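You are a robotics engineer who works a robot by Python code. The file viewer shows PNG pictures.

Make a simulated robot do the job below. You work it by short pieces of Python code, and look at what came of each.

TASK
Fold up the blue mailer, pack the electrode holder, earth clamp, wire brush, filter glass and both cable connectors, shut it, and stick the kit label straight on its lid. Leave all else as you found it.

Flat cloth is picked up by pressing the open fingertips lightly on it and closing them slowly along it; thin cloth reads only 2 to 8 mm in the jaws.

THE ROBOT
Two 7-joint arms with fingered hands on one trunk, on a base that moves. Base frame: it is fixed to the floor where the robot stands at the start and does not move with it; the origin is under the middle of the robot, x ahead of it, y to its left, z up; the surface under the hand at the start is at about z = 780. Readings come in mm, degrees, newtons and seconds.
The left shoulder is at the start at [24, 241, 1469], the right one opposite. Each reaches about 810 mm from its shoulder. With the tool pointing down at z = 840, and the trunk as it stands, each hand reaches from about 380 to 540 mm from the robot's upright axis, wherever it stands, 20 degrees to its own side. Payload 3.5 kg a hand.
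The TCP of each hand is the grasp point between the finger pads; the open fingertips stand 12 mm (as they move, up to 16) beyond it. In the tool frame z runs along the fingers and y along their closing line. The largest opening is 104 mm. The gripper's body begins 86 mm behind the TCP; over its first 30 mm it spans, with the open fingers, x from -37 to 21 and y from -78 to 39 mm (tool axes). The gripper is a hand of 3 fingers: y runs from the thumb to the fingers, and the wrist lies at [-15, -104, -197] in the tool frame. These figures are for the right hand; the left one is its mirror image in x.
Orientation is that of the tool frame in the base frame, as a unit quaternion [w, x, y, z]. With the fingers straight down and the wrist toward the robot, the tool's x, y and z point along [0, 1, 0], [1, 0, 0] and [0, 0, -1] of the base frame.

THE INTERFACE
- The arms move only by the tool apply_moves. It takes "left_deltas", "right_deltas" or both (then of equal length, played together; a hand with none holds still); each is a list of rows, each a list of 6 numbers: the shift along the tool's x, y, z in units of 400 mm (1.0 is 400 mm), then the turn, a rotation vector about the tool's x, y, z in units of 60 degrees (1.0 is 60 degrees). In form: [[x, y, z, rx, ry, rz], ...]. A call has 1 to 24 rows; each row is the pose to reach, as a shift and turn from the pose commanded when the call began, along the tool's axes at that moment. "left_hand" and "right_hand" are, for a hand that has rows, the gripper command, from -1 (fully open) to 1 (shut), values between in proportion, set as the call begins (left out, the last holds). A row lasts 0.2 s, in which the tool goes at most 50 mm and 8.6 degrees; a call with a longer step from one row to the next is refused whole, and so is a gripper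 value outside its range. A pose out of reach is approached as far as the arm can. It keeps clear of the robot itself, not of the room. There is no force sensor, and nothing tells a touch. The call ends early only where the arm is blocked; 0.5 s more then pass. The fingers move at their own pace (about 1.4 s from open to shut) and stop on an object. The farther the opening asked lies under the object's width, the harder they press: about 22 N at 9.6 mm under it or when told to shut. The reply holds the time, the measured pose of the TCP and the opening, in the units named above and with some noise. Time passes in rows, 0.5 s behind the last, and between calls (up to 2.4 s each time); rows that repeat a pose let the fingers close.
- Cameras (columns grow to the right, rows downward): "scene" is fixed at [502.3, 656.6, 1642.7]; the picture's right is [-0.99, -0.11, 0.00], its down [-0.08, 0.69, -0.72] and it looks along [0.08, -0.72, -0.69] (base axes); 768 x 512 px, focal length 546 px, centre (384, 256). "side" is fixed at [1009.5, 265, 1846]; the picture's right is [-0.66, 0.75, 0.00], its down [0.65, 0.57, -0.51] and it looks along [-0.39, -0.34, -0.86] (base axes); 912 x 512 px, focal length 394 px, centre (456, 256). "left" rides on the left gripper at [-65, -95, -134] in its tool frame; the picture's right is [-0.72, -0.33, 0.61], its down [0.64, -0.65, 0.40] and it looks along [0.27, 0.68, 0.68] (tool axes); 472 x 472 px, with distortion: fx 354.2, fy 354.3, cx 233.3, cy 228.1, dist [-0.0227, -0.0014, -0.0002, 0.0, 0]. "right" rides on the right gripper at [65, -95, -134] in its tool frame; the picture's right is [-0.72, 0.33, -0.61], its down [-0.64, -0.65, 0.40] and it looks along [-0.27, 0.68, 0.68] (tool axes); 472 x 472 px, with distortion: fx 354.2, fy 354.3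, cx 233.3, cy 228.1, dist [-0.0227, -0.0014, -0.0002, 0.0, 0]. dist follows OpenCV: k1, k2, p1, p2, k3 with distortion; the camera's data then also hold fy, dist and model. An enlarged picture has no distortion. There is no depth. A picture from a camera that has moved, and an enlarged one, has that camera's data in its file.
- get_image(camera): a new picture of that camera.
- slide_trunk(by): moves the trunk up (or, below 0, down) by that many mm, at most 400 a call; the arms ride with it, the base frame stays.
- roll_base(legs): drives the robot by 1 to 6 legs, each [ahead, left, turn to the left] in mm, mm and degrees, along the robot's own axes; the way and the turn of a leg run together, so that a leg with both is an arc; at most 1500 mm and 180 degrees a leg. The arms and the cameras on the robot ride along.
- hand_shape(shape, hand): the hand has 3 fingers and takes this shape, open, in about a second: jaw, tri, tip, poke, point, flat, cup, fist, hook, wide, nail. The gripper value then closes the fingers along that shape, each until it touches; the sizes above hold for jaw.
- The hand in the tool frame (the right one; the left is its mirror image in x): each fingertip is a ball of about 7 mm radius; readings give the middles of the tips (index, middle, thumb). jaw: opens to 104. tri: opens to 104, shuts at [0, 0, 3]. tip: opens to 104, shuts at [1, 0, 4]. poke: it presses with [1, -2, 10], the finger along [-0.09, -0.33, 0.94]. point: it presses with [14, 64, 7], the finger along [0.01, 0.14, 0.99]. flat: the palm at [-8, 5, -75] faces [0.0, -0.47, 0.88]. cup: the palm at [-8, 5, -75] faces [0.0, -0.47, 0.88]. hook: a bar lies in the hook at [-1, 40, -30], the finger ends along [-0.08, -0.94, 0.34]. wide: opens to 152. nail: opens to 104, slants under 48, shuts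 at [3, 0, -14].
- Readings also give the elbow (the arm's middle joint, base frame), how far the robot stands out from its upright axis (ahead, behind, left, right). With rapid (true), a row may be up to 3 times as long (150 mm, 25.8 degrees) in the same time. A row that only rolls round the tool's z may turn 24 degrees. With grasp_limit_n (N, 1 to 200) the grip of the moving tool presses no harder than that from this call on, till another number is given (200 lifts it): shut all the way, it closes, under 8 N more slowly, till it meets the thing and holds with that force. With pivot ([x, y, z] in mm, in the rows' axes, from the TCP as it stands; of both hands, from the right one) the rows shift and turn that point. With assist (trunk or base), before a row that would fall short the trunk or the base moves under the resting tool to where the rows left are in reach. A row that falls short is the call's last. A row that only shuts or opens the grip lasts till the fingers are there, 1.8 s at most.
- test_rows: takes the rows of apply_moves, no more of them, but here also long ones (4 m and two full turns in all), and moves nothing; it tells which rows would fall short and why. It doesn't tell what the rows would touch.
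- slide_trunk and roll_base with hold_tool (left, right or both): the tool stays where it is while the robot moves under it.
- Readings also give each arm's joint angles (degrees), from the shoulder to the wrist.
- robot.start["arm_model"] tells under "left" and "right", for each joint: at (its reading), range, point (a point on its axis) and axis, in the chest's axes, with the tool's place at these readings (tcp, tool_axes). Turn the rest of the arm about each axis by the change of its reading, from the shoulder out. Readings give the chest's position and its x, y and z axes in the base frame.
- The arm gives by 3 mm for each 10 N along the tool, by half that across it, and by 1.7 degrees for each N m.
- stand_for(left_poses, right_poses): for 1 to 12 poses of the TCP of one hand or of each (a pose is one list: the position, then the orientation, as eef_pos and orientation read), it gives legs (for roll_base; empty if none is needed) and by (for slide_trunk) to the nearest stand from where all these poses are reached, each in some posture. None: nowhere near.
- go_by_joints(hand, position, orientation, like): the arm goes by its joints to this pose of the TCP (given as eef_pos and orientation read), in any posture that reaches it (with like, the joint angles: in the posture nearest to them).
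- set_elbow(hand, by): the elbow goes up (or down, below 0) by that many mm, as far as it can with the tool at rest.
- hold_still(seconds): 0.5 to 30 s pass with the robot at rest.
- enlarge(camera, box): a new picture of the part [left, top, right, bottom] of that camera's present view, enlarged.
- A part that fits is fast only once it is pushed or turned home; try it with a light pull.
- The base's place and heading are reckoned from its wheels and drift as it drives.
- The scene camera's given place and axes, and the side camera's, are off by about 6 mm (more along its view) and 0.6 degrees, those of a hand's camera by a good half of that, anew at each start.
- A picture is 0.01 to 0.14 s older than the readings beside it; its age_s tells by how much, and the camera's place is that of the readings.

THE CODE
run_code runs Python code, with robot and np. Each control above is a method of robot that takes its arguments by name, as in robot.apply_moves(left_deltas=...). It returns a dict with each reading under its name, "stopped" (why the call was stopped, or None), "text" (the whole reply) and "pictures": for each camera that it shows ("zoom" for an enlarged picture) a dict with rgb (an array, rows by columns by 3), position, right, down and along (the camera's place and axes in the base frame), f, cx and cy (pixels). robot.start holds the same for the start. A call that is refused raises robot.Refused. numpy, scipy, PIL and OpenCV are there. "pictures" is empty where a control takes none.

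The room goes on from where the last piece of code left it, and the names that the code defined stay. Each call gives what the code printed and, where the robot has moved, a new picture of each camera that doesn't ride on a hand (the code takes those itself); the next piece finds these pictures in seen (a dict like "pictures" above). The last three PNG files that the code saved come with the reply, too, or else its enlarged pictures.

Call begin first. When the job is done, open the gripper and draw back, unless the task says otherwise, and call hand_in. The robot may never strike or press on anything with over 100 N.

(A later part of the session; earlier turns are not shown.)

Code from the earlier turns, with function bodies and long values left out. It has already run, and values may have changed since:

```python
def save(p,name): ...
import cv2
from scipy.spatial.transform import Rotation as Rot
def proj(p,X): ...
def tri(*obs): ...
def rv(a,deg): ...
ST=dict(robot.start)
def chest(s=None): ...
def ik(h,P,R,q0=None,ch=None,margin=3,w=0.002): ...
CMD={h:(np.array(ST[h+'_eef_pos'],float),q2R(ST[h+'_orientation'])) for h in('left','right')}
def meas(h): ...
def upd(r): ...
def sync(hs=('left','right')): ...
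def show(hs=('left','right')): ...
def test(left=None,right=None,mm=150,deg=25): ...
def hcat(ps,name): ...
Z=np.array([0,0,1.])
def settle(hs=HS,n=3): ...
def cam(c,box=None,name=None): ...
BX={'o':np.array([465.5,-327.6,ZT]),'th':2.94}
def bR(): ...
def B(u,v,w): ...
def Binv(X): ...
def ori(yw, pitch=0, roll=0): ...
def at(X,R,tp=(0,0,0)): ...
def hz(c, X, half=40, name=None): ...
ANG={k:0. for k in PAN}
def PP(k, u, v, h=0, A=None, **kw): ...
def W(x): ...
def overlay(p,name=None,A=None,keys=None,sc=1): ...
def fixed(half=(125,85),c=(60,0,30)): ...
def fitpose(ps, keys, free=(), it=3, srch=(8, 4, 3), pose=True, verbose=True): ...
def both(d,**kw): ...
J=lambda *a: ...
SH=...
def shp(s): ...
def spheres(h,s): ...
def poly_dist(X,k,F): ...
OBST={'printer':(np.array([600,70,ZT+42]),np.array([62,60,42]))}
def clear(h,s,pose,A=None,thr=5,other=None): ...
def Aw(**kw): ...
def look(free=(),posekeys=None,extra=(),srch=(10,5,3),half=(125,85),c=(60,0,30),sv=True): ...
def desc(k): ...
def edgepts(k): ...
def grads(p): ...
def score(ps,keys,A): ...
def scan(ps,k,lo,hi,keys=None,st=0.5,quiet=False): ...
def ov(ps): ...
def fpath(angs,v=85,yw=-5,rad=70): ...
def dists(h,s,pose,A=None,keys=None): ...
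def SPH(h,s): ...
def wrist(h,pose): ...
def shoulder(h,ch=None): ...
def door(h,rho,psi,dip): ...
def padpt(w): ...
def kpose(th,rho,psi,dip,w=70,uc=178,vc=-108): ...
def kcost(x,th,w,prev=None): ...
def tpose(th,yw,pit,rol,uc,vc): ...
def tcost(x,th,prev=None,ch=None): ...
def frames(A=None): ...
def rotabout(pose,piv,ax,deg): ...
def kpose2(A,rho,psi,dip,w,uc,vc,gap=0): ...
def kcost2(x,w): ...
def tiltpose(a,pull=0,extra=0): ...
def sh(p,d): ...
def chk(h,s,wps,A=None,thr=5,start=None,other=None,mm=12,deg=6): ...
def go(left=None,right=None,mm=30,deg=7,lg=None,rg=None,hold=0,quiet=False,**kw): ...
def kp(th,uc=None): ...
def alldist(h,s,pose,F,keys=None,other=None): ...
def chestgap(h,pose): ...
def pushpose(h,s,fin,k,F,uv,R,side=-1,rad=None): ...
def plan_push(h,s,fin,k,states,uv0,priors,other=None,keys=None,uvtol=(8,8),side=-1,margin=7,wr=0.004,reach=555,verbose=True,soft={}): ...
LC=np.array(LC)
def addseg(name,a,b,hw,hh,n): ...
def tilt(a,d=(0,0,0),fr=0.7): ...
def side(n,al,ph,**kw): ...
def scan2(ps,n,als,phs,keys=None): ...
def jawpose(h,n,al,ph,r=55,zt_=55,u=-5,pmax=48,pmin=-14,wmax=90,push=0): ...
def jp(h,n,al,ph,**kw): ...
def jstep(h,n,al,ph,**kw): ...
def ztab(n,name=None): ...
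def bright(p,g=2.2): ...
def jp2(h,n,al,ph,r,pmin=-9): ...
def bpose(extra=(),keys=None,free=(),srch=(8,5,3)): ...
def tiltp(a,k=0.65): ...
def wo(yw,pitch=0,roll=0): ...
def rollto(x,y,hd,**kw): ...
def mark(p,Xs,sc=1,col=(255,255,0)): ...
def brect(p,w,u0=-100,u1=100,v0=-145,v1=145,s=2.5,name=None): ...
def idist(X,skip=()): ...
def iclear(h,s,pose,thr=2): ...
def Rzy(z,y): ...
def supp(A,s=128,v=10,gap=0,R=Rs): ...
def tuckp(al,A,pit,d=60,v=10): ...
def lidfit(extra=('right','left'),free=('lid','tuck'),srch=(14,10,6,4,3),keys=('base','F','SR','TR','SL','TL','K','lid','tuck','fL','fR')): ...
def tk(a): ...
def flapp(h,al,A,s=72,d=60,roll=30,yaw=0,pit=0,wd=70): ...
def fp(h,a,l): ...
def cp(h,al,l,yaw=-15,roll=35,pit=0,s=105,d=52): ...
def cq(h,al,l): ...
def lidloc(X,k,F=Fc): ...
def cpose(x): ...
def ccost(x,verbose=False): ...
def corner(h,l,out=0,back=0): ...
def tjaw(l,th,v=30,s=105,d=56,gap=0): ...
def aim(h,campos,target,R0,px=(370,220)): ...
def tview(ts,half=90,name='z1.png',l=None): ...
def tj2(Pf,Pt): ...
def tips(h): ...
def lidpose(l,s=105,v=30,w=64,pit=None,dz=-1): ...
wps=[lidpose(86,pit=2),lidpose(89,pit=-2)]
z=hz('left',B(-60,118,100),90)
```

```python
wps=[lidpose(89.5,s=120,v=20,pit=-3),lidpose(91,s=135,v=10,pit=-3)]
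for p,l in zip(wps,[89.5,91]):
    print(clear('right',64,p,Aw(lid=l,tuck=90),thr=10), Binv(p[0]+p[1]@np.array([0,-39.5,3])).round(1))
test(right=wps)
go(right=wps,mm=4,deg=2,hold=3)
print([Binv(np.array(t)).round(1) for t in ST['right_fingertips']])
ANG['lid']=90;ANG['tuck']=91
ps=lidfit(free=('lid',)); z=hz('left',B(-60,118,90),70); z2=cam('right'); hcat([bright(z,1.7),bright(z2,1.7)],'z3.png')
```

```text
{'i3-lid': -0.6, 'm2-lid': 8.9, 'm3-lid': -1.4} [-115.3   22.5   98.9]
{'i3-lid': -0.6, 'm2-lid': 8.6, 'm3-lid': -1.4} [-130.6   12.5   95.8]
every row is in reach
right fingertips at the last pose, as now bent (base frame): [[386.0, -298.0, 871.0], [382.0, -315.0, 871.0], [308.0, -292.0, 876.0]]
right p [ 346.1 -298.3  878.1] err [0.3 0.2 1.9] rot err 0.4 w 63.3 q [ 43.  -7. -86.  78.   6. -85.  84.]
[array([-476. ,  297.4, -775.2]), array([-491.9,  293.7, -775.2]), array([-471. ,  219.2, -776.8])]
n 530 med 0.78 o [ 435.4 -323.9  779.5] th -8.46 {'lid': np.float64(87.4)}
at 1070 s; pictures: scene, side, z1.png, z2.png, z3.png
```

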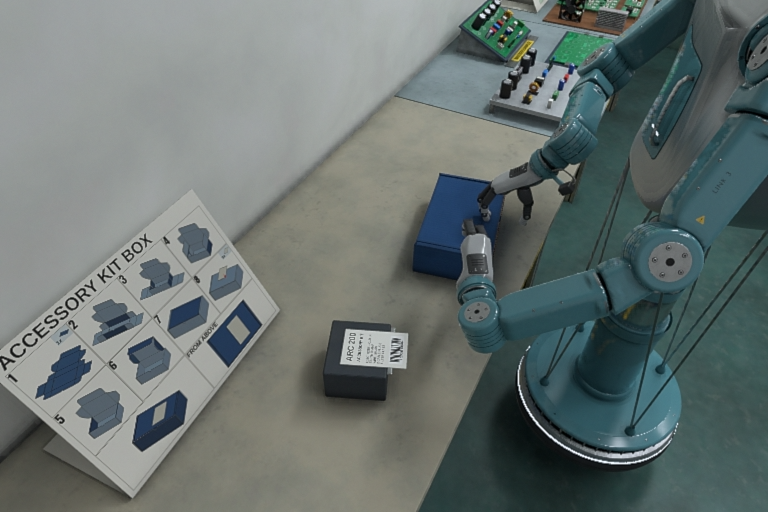

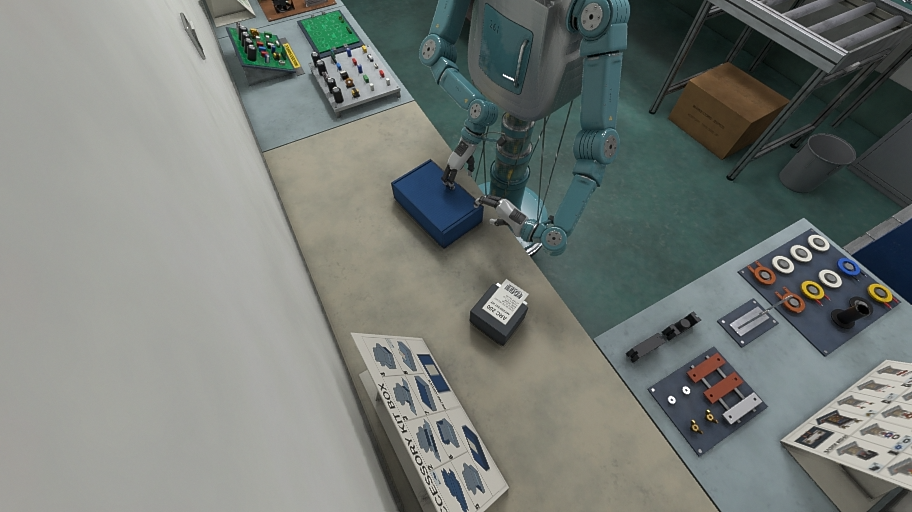

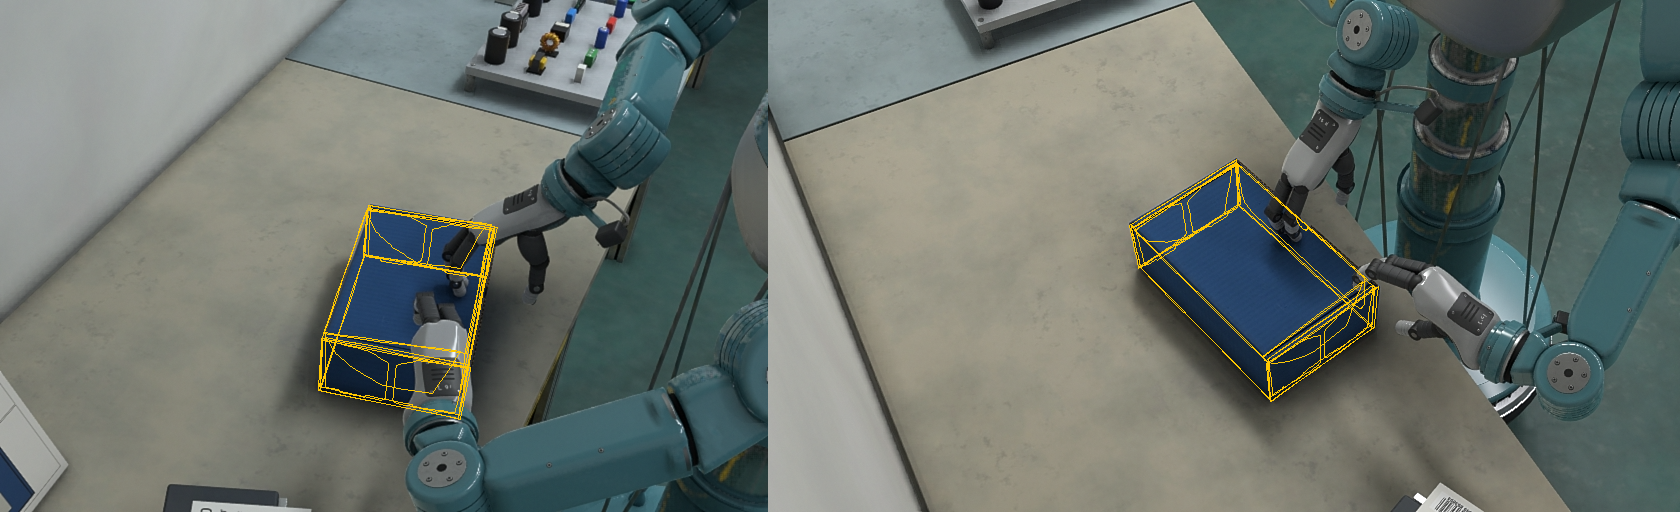

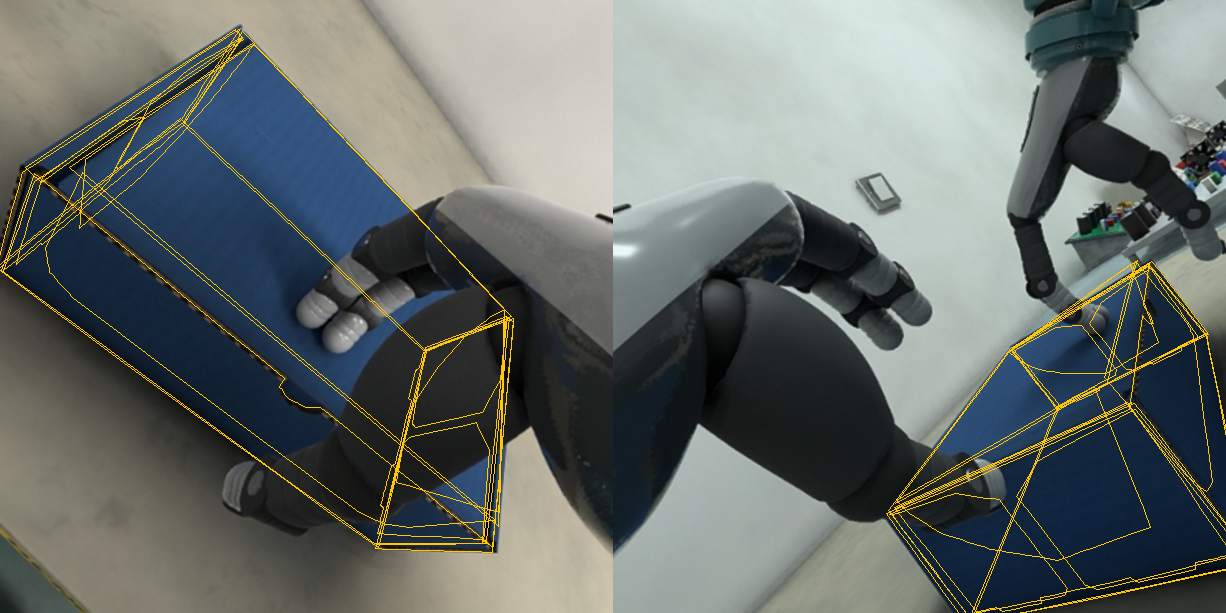

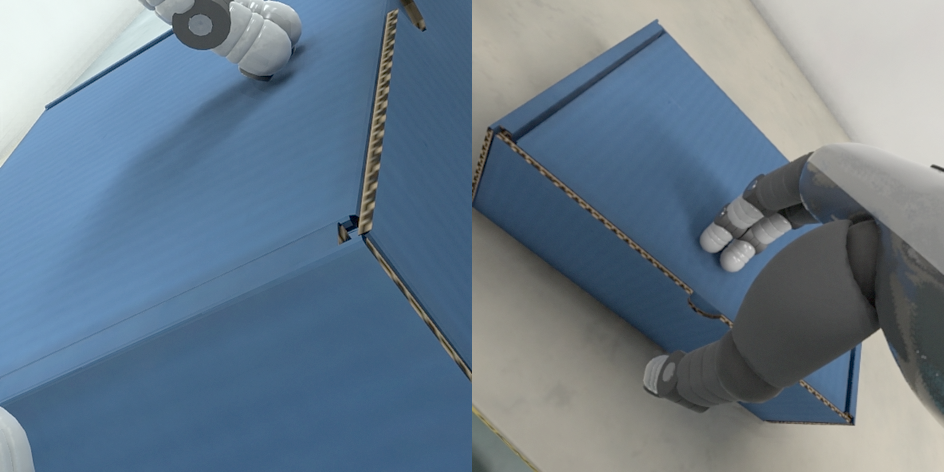

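```python
upd(robot.hold_still(seconds=2))
z0=hz('left',B(-60,118,90),70)
P0=CMD['right']
go(right=sh(P0,[0,0,25]),mm=4,hold=2)
upd(robot.hold_still(seconds=3))
z1=hz('left',B(-60,118,90),70); z2=cam('right')
hcat([bright(z0,1.7),bright(z1,1.7),bright(z2,1.7)],'z3.png')
```

```text
right p [ 347.2 -299.6  901.1] err [ 1.4 -1.1 -0.1] rot err 0.4 w 63.7 q [ 46.  -7. -86.  83.   9. -89.  84.]
at 1077 s; pictures: scene, side, z3.png
```

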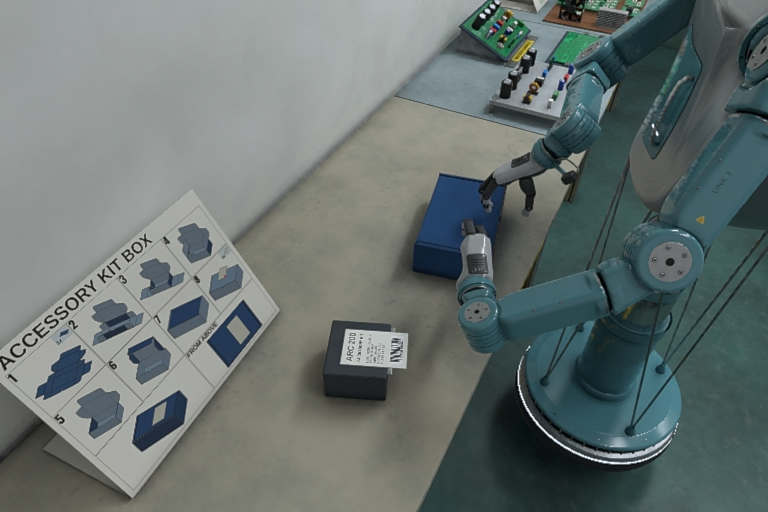

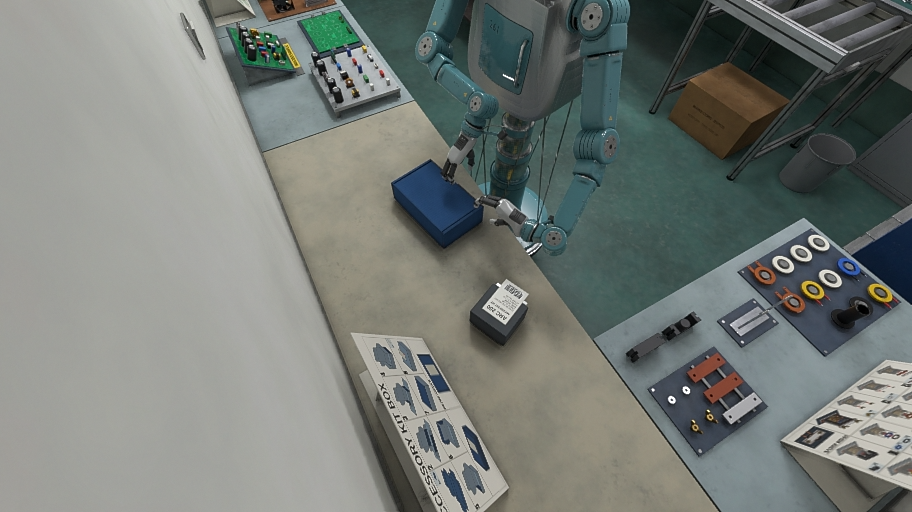

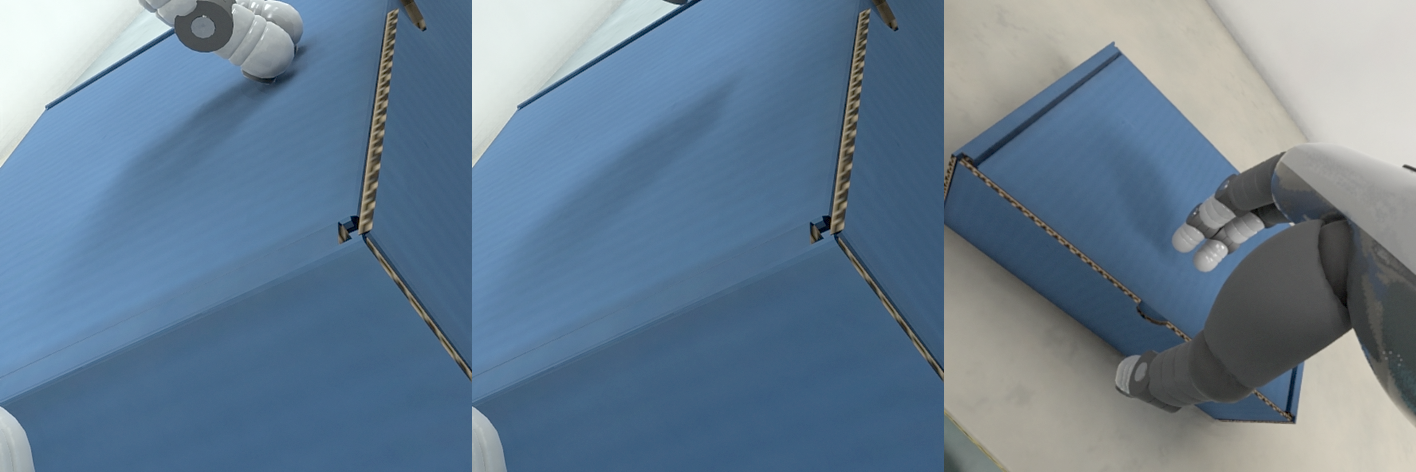

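```python
print(chest()); print(ST['robot x, y, heading'])
def chest_at(x,y,hd,z=None):
    c,C=chest(); x0,y0,h0=ST['robot x, y, heading']; R=rv(Z,hd-h0)
    c2=np.array([x,y,0])+R@(c-np.array([x0,y0,0]))
    if z: c2[2]=z
    return c2,R@C
def flip(yaw,pitch=0,roll=0):
    # world heading of tool z; pitch>0 points down; thumb on top
    R0=np.c_[[0,-1,0],[0,0,-1],[1,0,0]].astype(float)
    return rv(Z,yaw)@rv([0,1,0],pitch)@rv([1,0,0],roll)@R0
Pp=np.array([536,66.5,857.])
for st in [(15,-200,-10),(20,-150,-10)]:
  for q0 in [[10,10,-30,80,-30,-60,-110],[20,20,-10,70,120,60,60],[10,10,-30,80,0,-30,-150]]:
    q,e=ik('left',Pp,flip(2.7),q0=q0,ch=chest_at(*st)); print(st,q.round(),round(e,1))
Pq=B(-47,0,112)
for st in [(-45,-400,-10),(-65,-450,-10),(-42.6,-346.9,-10)]:
  for q0 in [[10,10,-30,80,-30,-60,-110],[20,20,-10,70,120,60,60]]:
    q,e=ik('left',Pq,flip(BX['th'],15),q0=q0,ch=chest_at(*st)); print(st,q.round(),round(e,1))
for k in ['jaw0','jaw50','tip0','tip']:
    if k in SH: print(k,SH[k])
print(SH.keys())
```

```text
(array([ -23.2, -351.3, 1328.4]), array([[ 1. ,  0.2,  0. ],
       [-0.2,  1. , -0. ],
       [-0.1,  0. ,  1. ]]))
[-42.7, -347.0, -9.9]
(15, -200, -10) [  -4.   33.  -26.   94.  -24.  -39. -111.] 0.0
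(15, -200, -10) [ -4.  32. -25.  94. 156.  39.  68.] 0.0
(15, -200, -10) [  -9.   19.   -9.   94.  -18.  -33. -136.] 0.0
(20, -150, -10) [  -3.   26.  -27.   94.  -28.  -43. -114.] 0.0
(20, -150, -10) [ -4.  23. -24.  94. 152.  42.  63.] 0.0
(20, -150, -10) [  -8.   13.  -12.   94.  -25.  -37. -134.] 0.0
(-45, -400, -10) [  -0.   21.  -41.  114.  -14.  -71. -130.] 0.0
(-45, -400, -10) [-12.   1. -21. 114. 161.  64.  24.] 0.0
(-65, -450, -10) [   0.   30.  -38.  115.   -7.  -67. -129.] 0.0
(-65, -450, -10) [-14. -13.  -4. 113. 161.  58.   3.] 15.8
(-42.6, -346.9, -10) [   3.   13.  -45.  108.  -19.  -74. -129.] 0.0
(-42.6, -346.9, -10) [ -7.   0. -31. 108. 155.  67.  34.] 0.0
jaw0 {'i': array([[  7. ,  15.6, -34.6],
       [  6. ,   7. , -10. ],
       [  6. ,   2.4,   4. ]]), 'm': array([[-11. ,  32. , -28. ],
       [-11. ,  16. ,  -3.5],
       [-10. ,   1. ,   2.4]]), 't': array([[  2. , -30. , -48. ],
       [  0. , -15. , -16. ],
       [ -1. ,  -3.4,   2. ]])}
jaw50 {'i': array([[  7. ,  41.4, -35. ],
       [  6. ,  38. , -10. ],
       [  6. ,  32. ,   3.3]]), 'm': array([[-11.,  54., -33.],
       [-11.,  46.,  -6.],
       [-11.,  32.,   4.]]), 't': array([[  2. , -43. , -50. ],
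       [  0. , -43. , -16. ],
       [  0. , -33. ,   3.8]])}
tip0 {'i': array([[  5. ,  13. , -35. ],
       [  3. ,   5. , -10. ],
       [  2. ,   3.3,   3.4]]), 'm': array([[-10.,  26., -28.],
       [-10.,  -2., -35.],
       [-10.,  -3., -57.]]), 't': array([[  2. , -29. , -48. ],
       [  0. , -17. , -15. ],
       [ -2. ,  -5.6,   3.2]])}
dict_keys(['nail', 'poke', 'point', 'jaw0', 'jaw50', 'jaw104', 'flat', 'tip0'])
at 1077 s; pictures: none, as the robot has not moved
```

```python
wl=[sh(CMD['left'],[-20,30,90])]; wr=[sh(CMD['right'],[-20,-60,110])]
test(left=wl,right=wr); go(left=wl,right=wr,mm=25)
q,e=ik('left',np.array([400,-60,1040.]),wo(-20,20),q0=[5,20,-40,90,-30,-70,62]); print(q.round(),e)
print(wrist('left',CMD['left']),shoulder('left'))
```

```text
every row is in reach
left fingertips at the last pose, as now bent (base frame): [[405.0, -131.0, 1035.0], [421.0, -129.0, 1034.0], [400.0, -81.0, 976.0]]
right fingertips at the last pose, as now bent (base frame): [[357.0, -354.0, 1006.0], [353.0, -371.0, 1006.0], [279.0, -348.0, 1011.0]]
left p [ 404.4 -101.5 1008.7] err [-0.9  0.3  1.5] rot err 0.2 w 64.0 q [  7.  41.   5.  72. 127. -87. -92.]
right p [ 315.9 -355.6 1011.4] err [-1.3 -0.7  0.2] rot err 0.2 w 63.7 q [  55.    4.  -81.  111.   20. -109.   86.]
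[-39.  59.  24. 134.  36. -37.  28.] 0.0004445514334190078
[ 393.4  116.2 1053.9] [  39.6 -118.4 1327.1]
at 1078 s; pictures: scene, side
```

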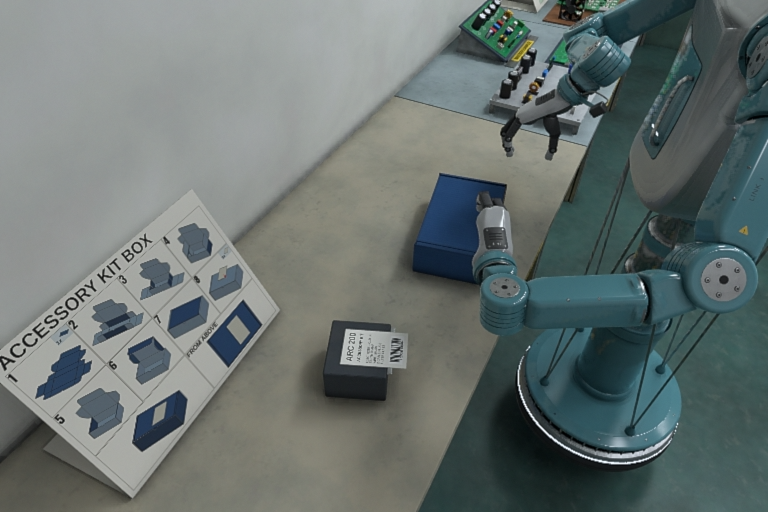

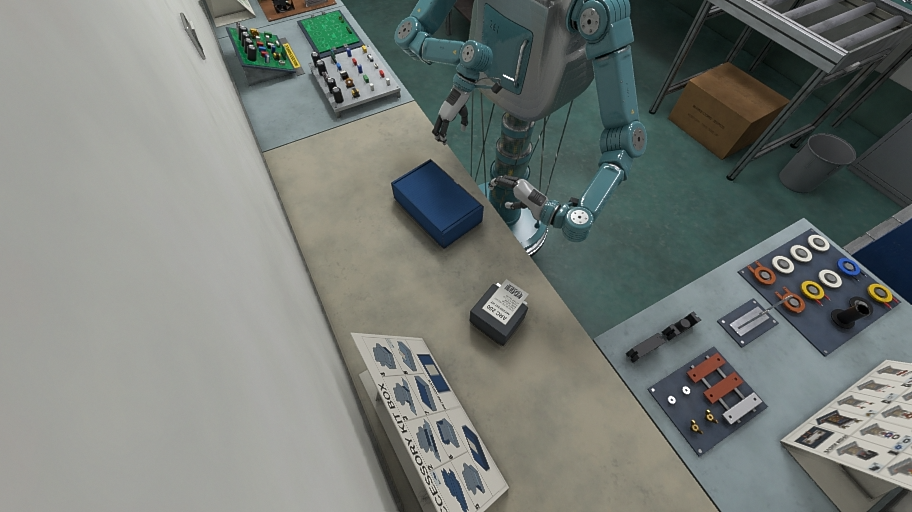

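```python
a=cam('scene',[150,230,300,380]); b=cam('scene',[320,305,440,400]); c=cam('side',[450,270,560,350])
save(a,'z1.png'); hcat([b,c],'z2.png')
ps=fixed(half=(70,50),c=(0,0,60)); hcat([bright(p,1.6) for p in ps],'z3.png')
```

```text
at 1078 s; pictures: z1.png, z2.png, z3.png
```

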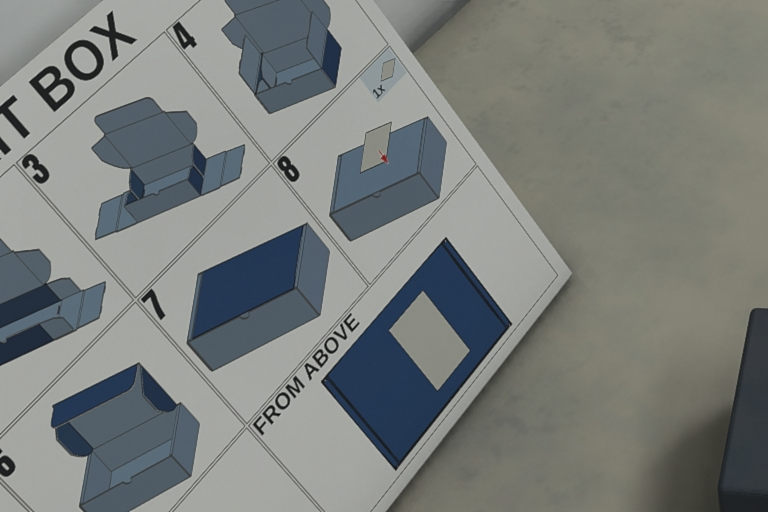

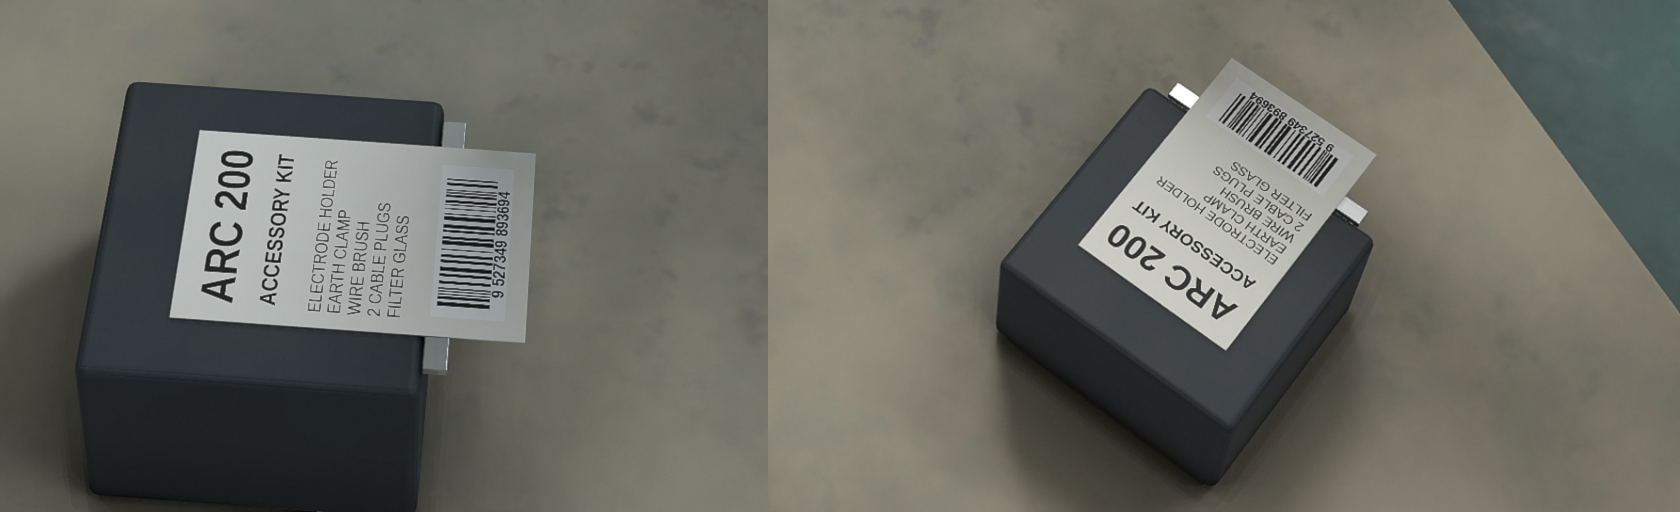

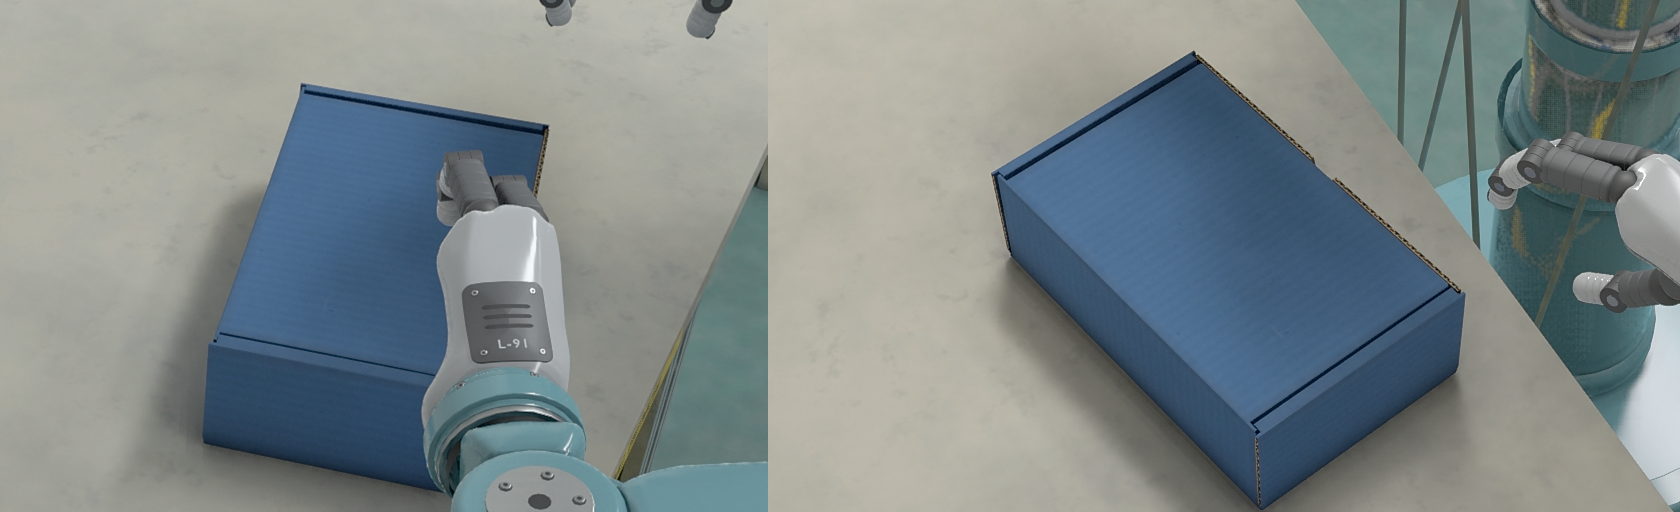

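```python
a=cam('scene',[190,295,280,375]); save(a,'z1.png'); print(a['rgb'].shape)
b=cam('side',[400,340,480,410]); save(b,'z2.png'); print(b['rgb'].shape)
```

```text
(512, 768, 3)
(512, 912, 3)
at 1078 s; pictures: z1.png, z2.png
```

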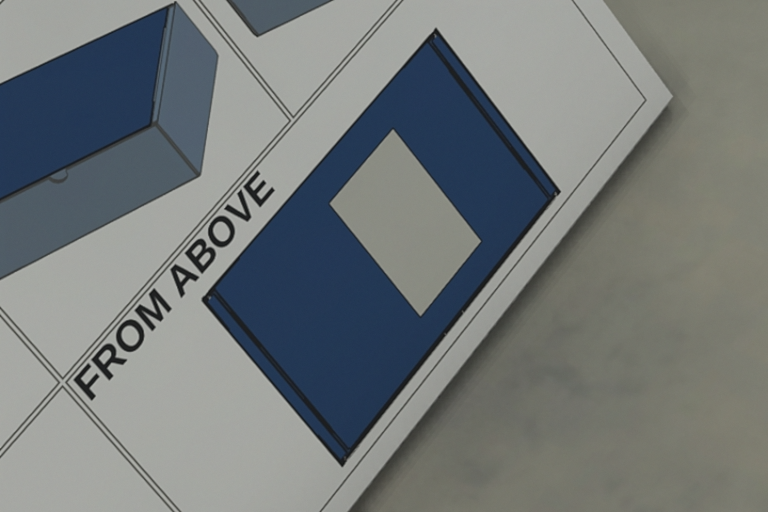

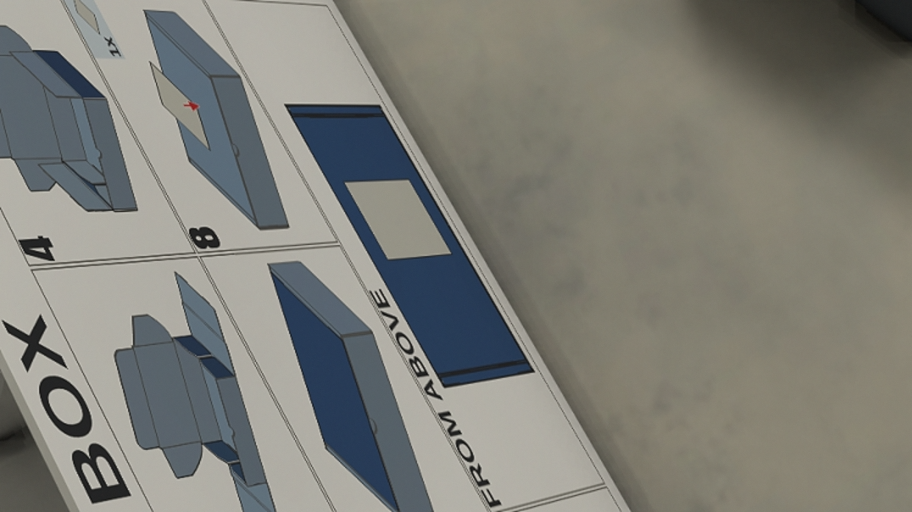

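```python
src=np.float32([[202,299],[436,28],[560,193],[343,466]]); dst=np.float32([[84,136],[84,-136],[-84,-136],[-84,136]])
Hh=cv2.getPerspectiveTransform(src,dst)
lab=cv2.perspectiveTransform(np.float32([[[329,204],[393,128],[482,241],[421,318]]]),Hh)[0]; print(lab,lab.mean(0))
src=np.float32([[444,387],[285,105],[380,105],[535,372]]); Hh=cv2.getPerspectiveTransform(src,dst)
lab=cv2.perspectiveTransform(np.float32([[[388,260],[345,183],[410,180],[451,254]]]),Hh)[0]; print(lab,lab.mean(0))
rollto(15,-200,-9.9); show()
```

```text
[[ 57.5  18.3]
 [ 57.9 -58.3]
 [-57.5 -59.2]
 [-58.1  17.8]] [ -0.1 -20.4]
[[ 58.3  18. ]
 [ 57.2 -57.4]
 [-59.3 -57.6]
 [-56.1  17.6]] [  0.  -19.9]
None [16.8, -198.0, -10.6] [34.7, -201.0, 1329.3] edge dist 258
left p [ 464.    45.8 1009.2] err [0. 0. 0.] rot err 0.0 w 64.0 q [  7.  41.   5.  72. 127. -87. -92.]
right p [ 373.9 -205.1 1011. ] err [0. 0. 0.] rot err 0.0 w 63.7 q [  55.    4.  -81.  111.   20. -109.   86.]
at 1080 s; pictures: scene, side
```

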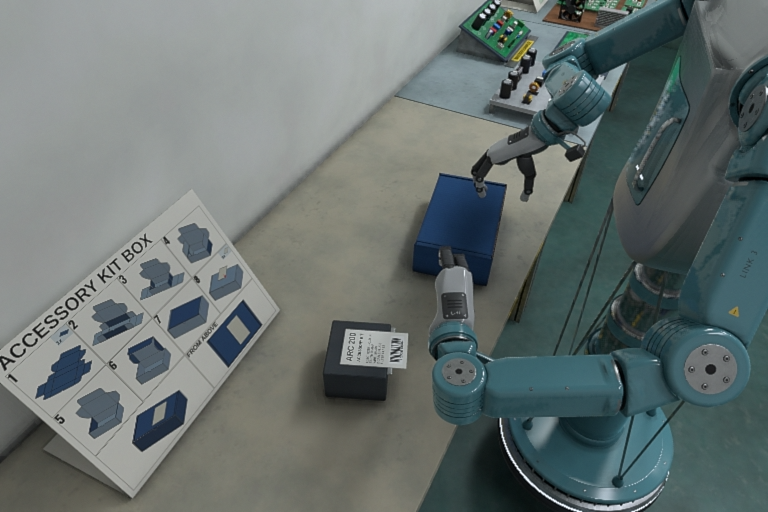

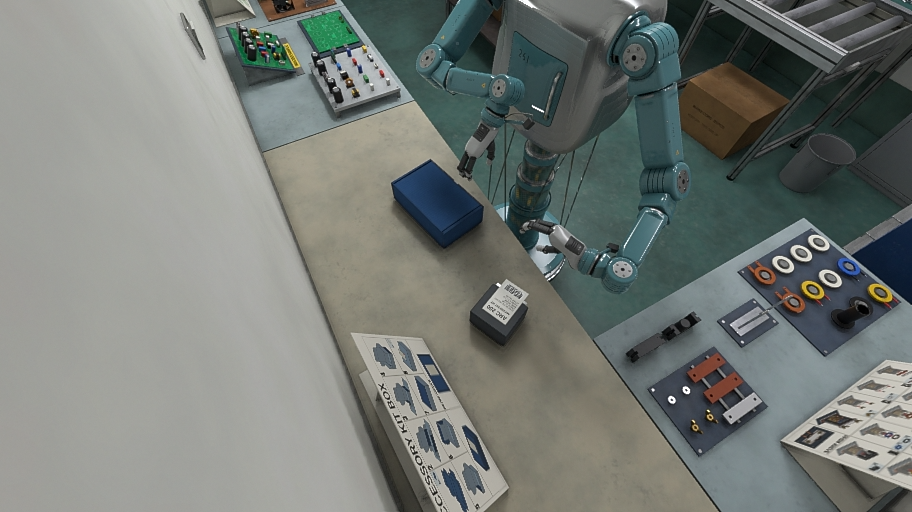

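```python
ANG['lid']=91; ANG['tuck']=90
print(OBST)
for cp in [(470,330,872),(440,300,872),(500,340,880)]:
    for px in [(100,100),(100,180),(235,90),(380,120)]:
        pose,ang=aim('left',np.array(cp,float),np.array([540,67,850.]),CMD['left'][1],px=px)
        q,e=ik('left',*pose)
        print(cp,px,pose[0].round(),round(ang),round(np.linalg.norm(wrist('left',pose)-shoulder('left'))),q.round(),round(e,1),clear('left',64,pose,thr=30))
cam('left',name='z1.png');
```

```text
{'printer': (array([609. ,  70. , 818.5]), array([61, 61, 39])), 'label': (array([545,  68, 856]), array([22, 42,  3]))}
(470, 330, 872) (100, 100) [510. 206. 754.] 38 703 [  41.   38.  -40.   11.  108.  -76. -127.] 80.5 {'i1-table': 11.7, 'i2-table': -10.8, 'i3-table': -24.2, 'm1-table': 9.3, 'm2-table': -15.5, 'm3-table': -28.4, 't1-table': -0.8, 't2-table': -30.3, 't3-table': -46.4, 'm1-printer': 25.6, 'm2-printer': 26.1, 'm3-printer': 29.7}
(470, 330, 872) (100, 180) [490. 184. 776.] 34 707 [  42.   38.  -42.   11.  111.  -87. -132.] 83.1 {'i2-table': 17.0, 'i3-table': 3.8, 'm2-table': 13.5, 'm3-table': -0.5, 't1-table': 11.0, 't2-table': -16.9, 't3-table': -30.7}
(470, 330, 872) (235, 90) [560. 208. 783.] 25 703 [  39.   39.  -25.   11.  114.  -73. -126.] 80.9 {'i2-table': 24.3, 'i3-table': 10.9, 'm2-table': 23.1, 'm3-table': 8.8, 't1-table': 18.4, 't2-table': -9.8, 't3-table': -23.8}
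(470, 330, 872) (380, 120) [598. 216. 833.] 20 708 [  35.   40.   -4.   11.  117.  -76. -125.] 83.7 {'t2-table': 24.9, 't3-table': 16.0}
(440, 300, 872) (100, 100) [494. 182. 753.] 36 675 [  38.   37.  -38.   11.  112.  -76. -122.] 62.1 {'i1-table': 10.8, 'i2-table': -11.6, 'i3-table': -24.9, 'm1-table': 7.8, 'm2-table': -16.8, 'm3-table': -29.6, 't1-table': -2.2, 't2-table': -31.5, 't3-table': -47.3, 'm1-printer': 18.9, 'm2-printer': 19.4, 'm3-printer': 26.8}
(440, 300, 872) (100, 180) [479. 158. 775.] 29 679 [  39.   37.  -37.   11.  113.  -86. -126.] 64.4 {'i2-table': 16.7, 'i3-table': 3.6, 'm2-table': 12.9, 'm3-table': -1.0, 't1-table': 10.2, 't2-table': -17.5, 't3-table': -31.2, 'm1-label': 25.1, 'm2-label': 28.3}
(440, 300, 872) (235, 90) [545. 192. 781.] 28 670 [  36.   38.  -23.   11.  118.  -71. -122.] 59.0 {'i2-table': 22.3, 'i3-table': 8.9, 'm2-table': 20.7, 'm3-table': 6.5, 't1-table': 16.9, 't2-table': -11.4, 't3-table': -25.5, 'i1-printer': 29.0, 'i2-printer': 20.9, 'i3-printer': 18.5, 'm1-printer': 24.8, 'm2-printer': 19.3, 'm3-printer': 19.3}
(440, 300, 872) (380, 120) [583. 206. 832.] 28 670 [  32.   38.    2.   11.  118.  -75. -125.] 58.5 {'t2-table': 24.7, 't3-table': 15.7}
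(500, 340, 880) (100, 100) [528. 216. 759.] 42 717 [  44.   38.  -40.   11.  102.  -77. -130.] 90.3 {'i1-table': 15.3, 'i2-table': -7.5, 'i3-table': -20.9, 'm1-table': 12.7, 'm2-table': -12.2, 'm3-table': -24.8, 't1-table': 5.7, 't2-table': -24.1, 't3-table': -40.5, 'm1-printer': 27.7, 'm2-printer': 28.2}
(500, 340, 880) (100, 180) [504. 196. 780.] 39 722 [  44.   38.  -40.   11.  101.  -88. -134.] 93.3 {'i2-table': 19.8, 'i3-table': 6.5, 'm2-table': 16.0, 'm3-table': 2.2, 't1-table': 16.6, 't2-table': -11.7, 't3-table': -25.8}
(500, 340, 880) (235, 90) [576. 211. 788.] 26 720 [  42.   39.  -28.   11.  110.  -74. -127.] 92.4 {'i2-table': 28.3, 'i3-table': 14.8, 'm2-table': 27.1, 'm3-table': 12.9, 't1-table': 25.1, 't2-table': -3.5, 't3-table': -17.9}
(500, 340, 880) (380, 120) [614. 213. 837.] 15 728 [  39.   40.  -10.   11.  116.  -76. -125.] 97.0 {'t3-table': 20.9}
at 1080 s; pictures: z1.png
```

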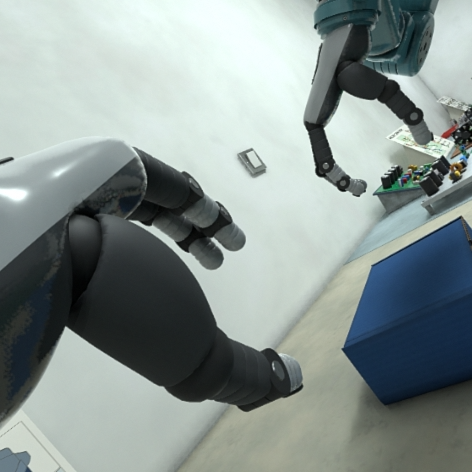

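```python
b=cam('scene',[320,305,440,400]); c=cam('side',[450,270,560,350])
for pa,pb in [((199,130),(311,244)),((170,317),(458,349)),((525,342),(608,155)),((536,153),(463,58))]:
    print(tri((b,pa),(c,pb)))
print(LC)
for yw in [45,60,75]:
  for cp in [(370,-110,880),(400,-130,900),(340,-90,870)]:
    for px in [(90,250),(90,180),(100,350)]:
        pose,ang=aim('right',np.array(cp,float),np.array([540,67,850.]),wo(yw,45),px=px)
        q,e=ik('right',*pose)
        if e<1: print(yw,cp,px,pose[0].round(),round(ang),round(np.linalg.norm(wrist('right',pose)-shoulder('right'))),q.round(),clear('right',64,pose,thr=25))
```

```text
(array([641.1,  34. , 857.7]), [0.0, 0.0])
(array([637.5, 109.4, 857.3]), [0.0, 0.0])
(array([524.3, 104.3, 856.9]), [0.2, 0.2])
(array([527.6,  28.3, 856.4]), [0.2, 0.2])
[[641.1  33.8 857.1]
 [637.7 109.5 857. ]
 [524.1 104.3 857.2]
 [527.5  28.5 856.5]]
at 1080 s; pictures: 1249_zoom.png, 1250_zoom.png
```

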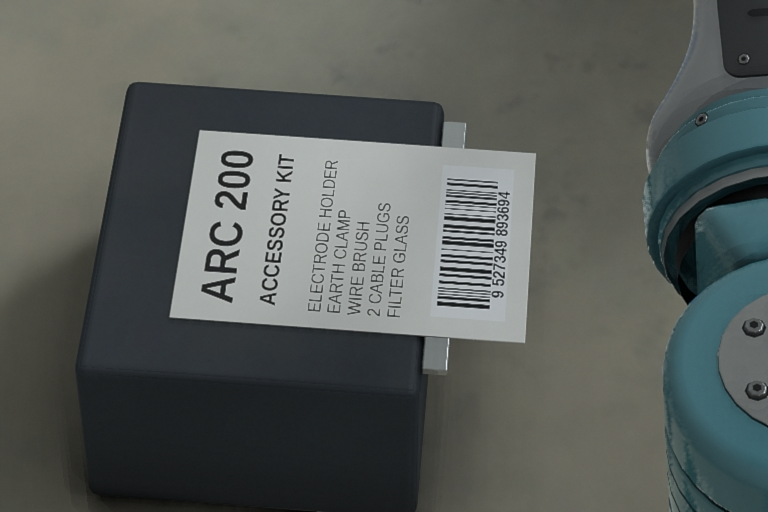

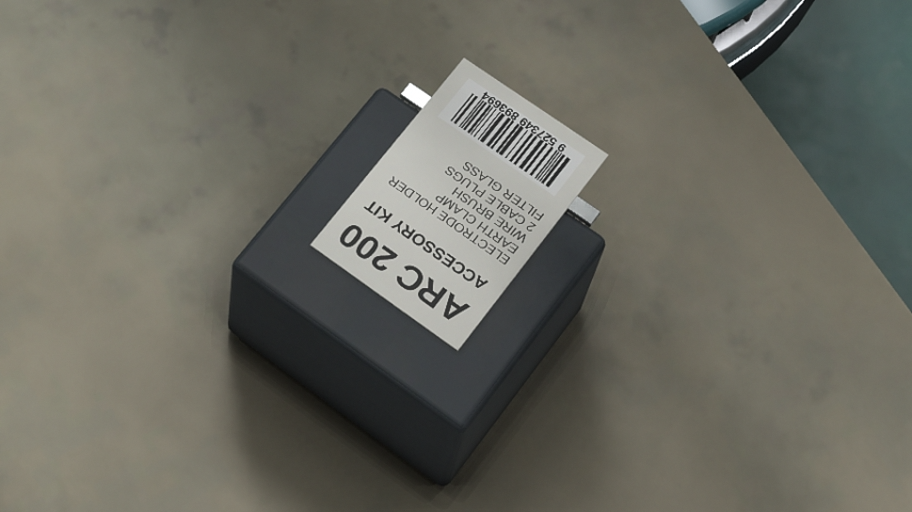

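```python
for cp in [(290,150,845),(280,100,845),(290,0,845)]:
    for px in [(370,220),(400,300),(330,120)]:
        pose,ang=aim('left',np.array(cp,float),np.array([540,67,850.]),wo(0,55),px=px)
        q,e=ik('left',*pose,q0=[0,20,-30,80,-20,-60,62])
        print(cp,px,pose[0].round(),round(ang),round(np.linalg.norm(wrist('left',pose)-shoulder('left'))),q.round(),round(e,1),clear('left',30,pose,thr=40))
print(robot.go_by_joints.__doc__)
```

```text
(290, 150, 845) (370, 220) [465. 163. 855.] 18 534 [ 21.  57. -96.  67. -90. -82. 169.] 16.8 {}
(290, 150, 845) (400, 300) [461. 153. 886.] 27 549 [  25.   56. -105.   66.  -90.  -95.  169.] 28.5 {}
(290, 150, 845) (330, 120) [460. 181. 815.] 16 514 [-16.  18.  22.  68. -34.  38.  46.] 0.0 {'i3-table': 39.8, 't1-table': 39.2, 't2-table': 15.8, 't3-table': 10.8}
(280, 100, 845) (370, 220) [449. 147. 855.] 8 505 [ -13.   45.  -38.   71. -114.  -64.  166.] 0.0 {}
(280, 100, 845) (400, 300) [447. 135. 887.] 19 519 [   3.   50.  -67.   65. -105.  -87.  168.] 0.0 {}
(280, 100, 845) (330, 120) [441. 163. 813.] 11 488 [ -22.   38.  -18.   78. -116.  -40.  159.] 0.0 {'i3-table': 38.0, 'm3-table': 38.2, 't2-table': 15.9, 't3-table': 9.0}
(290, 0, 845) (370, 220) [429. 107. 855.] 17 477 [ -17.   30.  -32.   82. -102.  -69.  137.] 0.0 {}
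(290, 0, 845) (400, 300) [432.  94. 890.] 20 487 [ -17.   28.  -29.   78. -116.  -74.  143.] 0.0 {}
(290, 0, 845) (330, 120) [416. 118. 810.] 24 464 [-19.  29. -28.  86. -86. -60. 129.] 0.0 {'i3-table': 34.5, 'm3-table': 33.9, 't1-table': 38.4, 't2-table': 13.8, 't3-table': 5.3}
None
at 1080 s; pictures: none, as the robot has not moved
```

```python
pose,ang=aim('left',np.array([290,0,845.]),np.array([540,67,850.]),wo(0,55),px=(370,220))
hi=(pose[0]+[0,-10,150],pose[1])
q,e=ik('left',*hi,q0=[-17,30,-32,82,-102,-69,137]); print(q.round(),e)
def quat(R): x,y,z,w=Rot.from_matrix(R).as_quat(); return [float(w),float(x),float(y),float(z)]
def gbj(h,pose,q):
    r=upd(robot.go_by_joints(hand=h,position=[float(v) for v in pose[0]],orientation=quat(pose[1]),like=[float(v) for v in q])); print(r['stopped']); CMD[h]=pose; show((h,))
    if np.linalg.norm(meas(h)[0]-pose[0])>5: sync(h); raise RuntimeError('gbj short')
gbj('left',hi,q)
settle(('left',))
test(left=[pose]); go(left=[pose],mm=25,hold=2)
p=cam('left'); z=hz('left',np.array([545,67,845.]),90); hcat([p,bright(z,1.5)],'z1.png')
```

```text
[-29.  42. -23. 122. -85. -68. 110.] 0.000136892724789526
None
left p [ 429.    97.9 1006.1] err [0.  0.6 0.7] rot err 0.3 w 64.0 q [-30.  41. -22. 122. -86. -67. 110.]
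every row is in reach
left fingertips at the last pose, as now bent (base frame): [[452.0, 107.0, 886.0], [447.0, 123.0, 886.0], [412.0, 102.0, 820.0]]
left p [427.9 108.9 855.4] err [-1.1  1.6  0. ] rot err 0.2 w 64.0 q [ -17.   30.  -32.   82. -101.  -69.  138.]
at 1089 s; pictures: scene, side, z1.png
```

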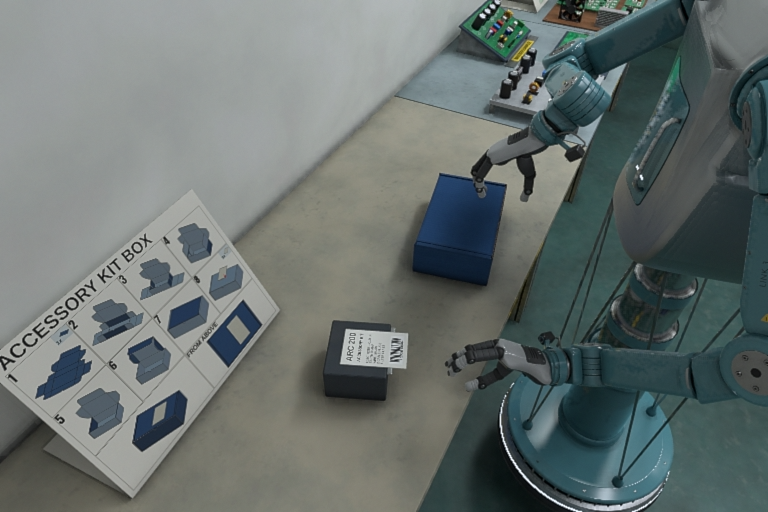

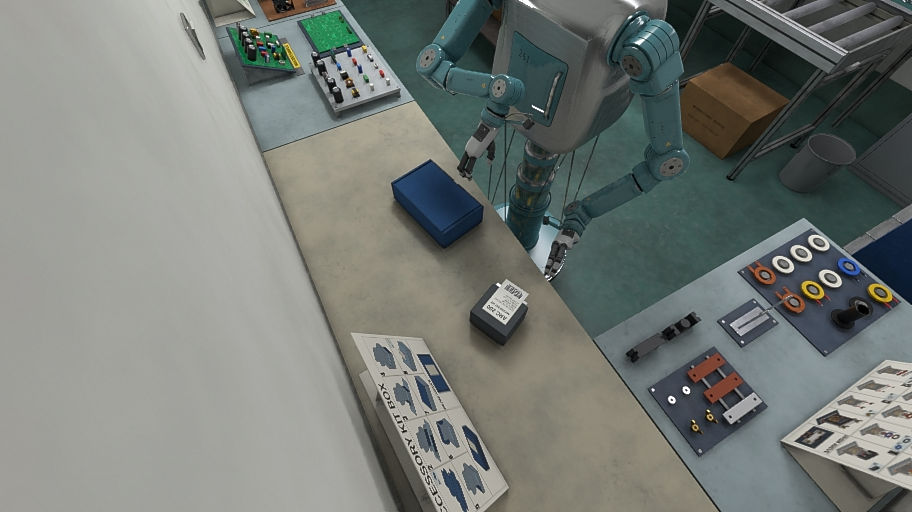

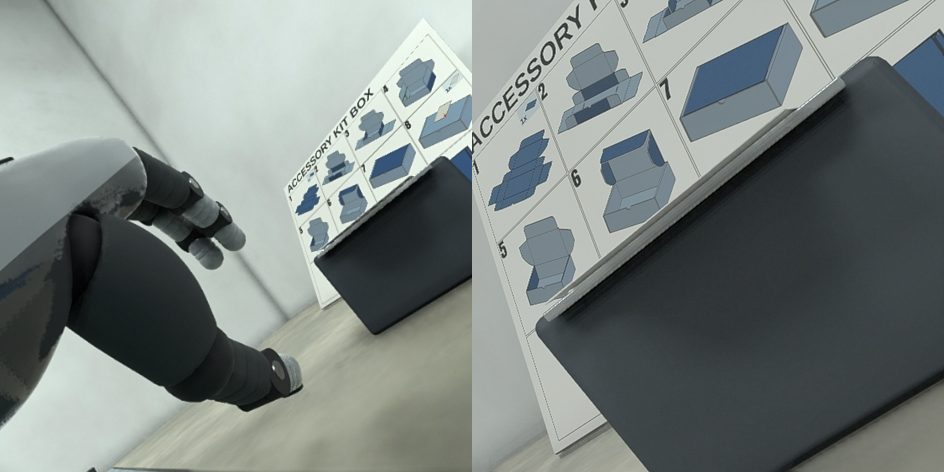

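```python
z1=hz('left',LC[2],25); z2=hz('left',LC[3],25)
hcat([mark(dict(z,rgb=bright(z,1.4)),[LC[2],LC[3]],1.5) for z in (z1,z2)],'z1.png'); ZL=(z1,z2)
print(proj(z1,LC[2]),proj(z2,LC[3]),proj(z1,LC[2]+[0,0,1])-proj(z1,LC[2]),proj(z1,LC[2]+[0,1,0])-proj(z1,LC[2]))
```

```text
[235.2 231.7] [235.4 239.1] [ -8.7 -10.4] [-9.6  7.8]
at 1089 s; pictures: z1.png
```

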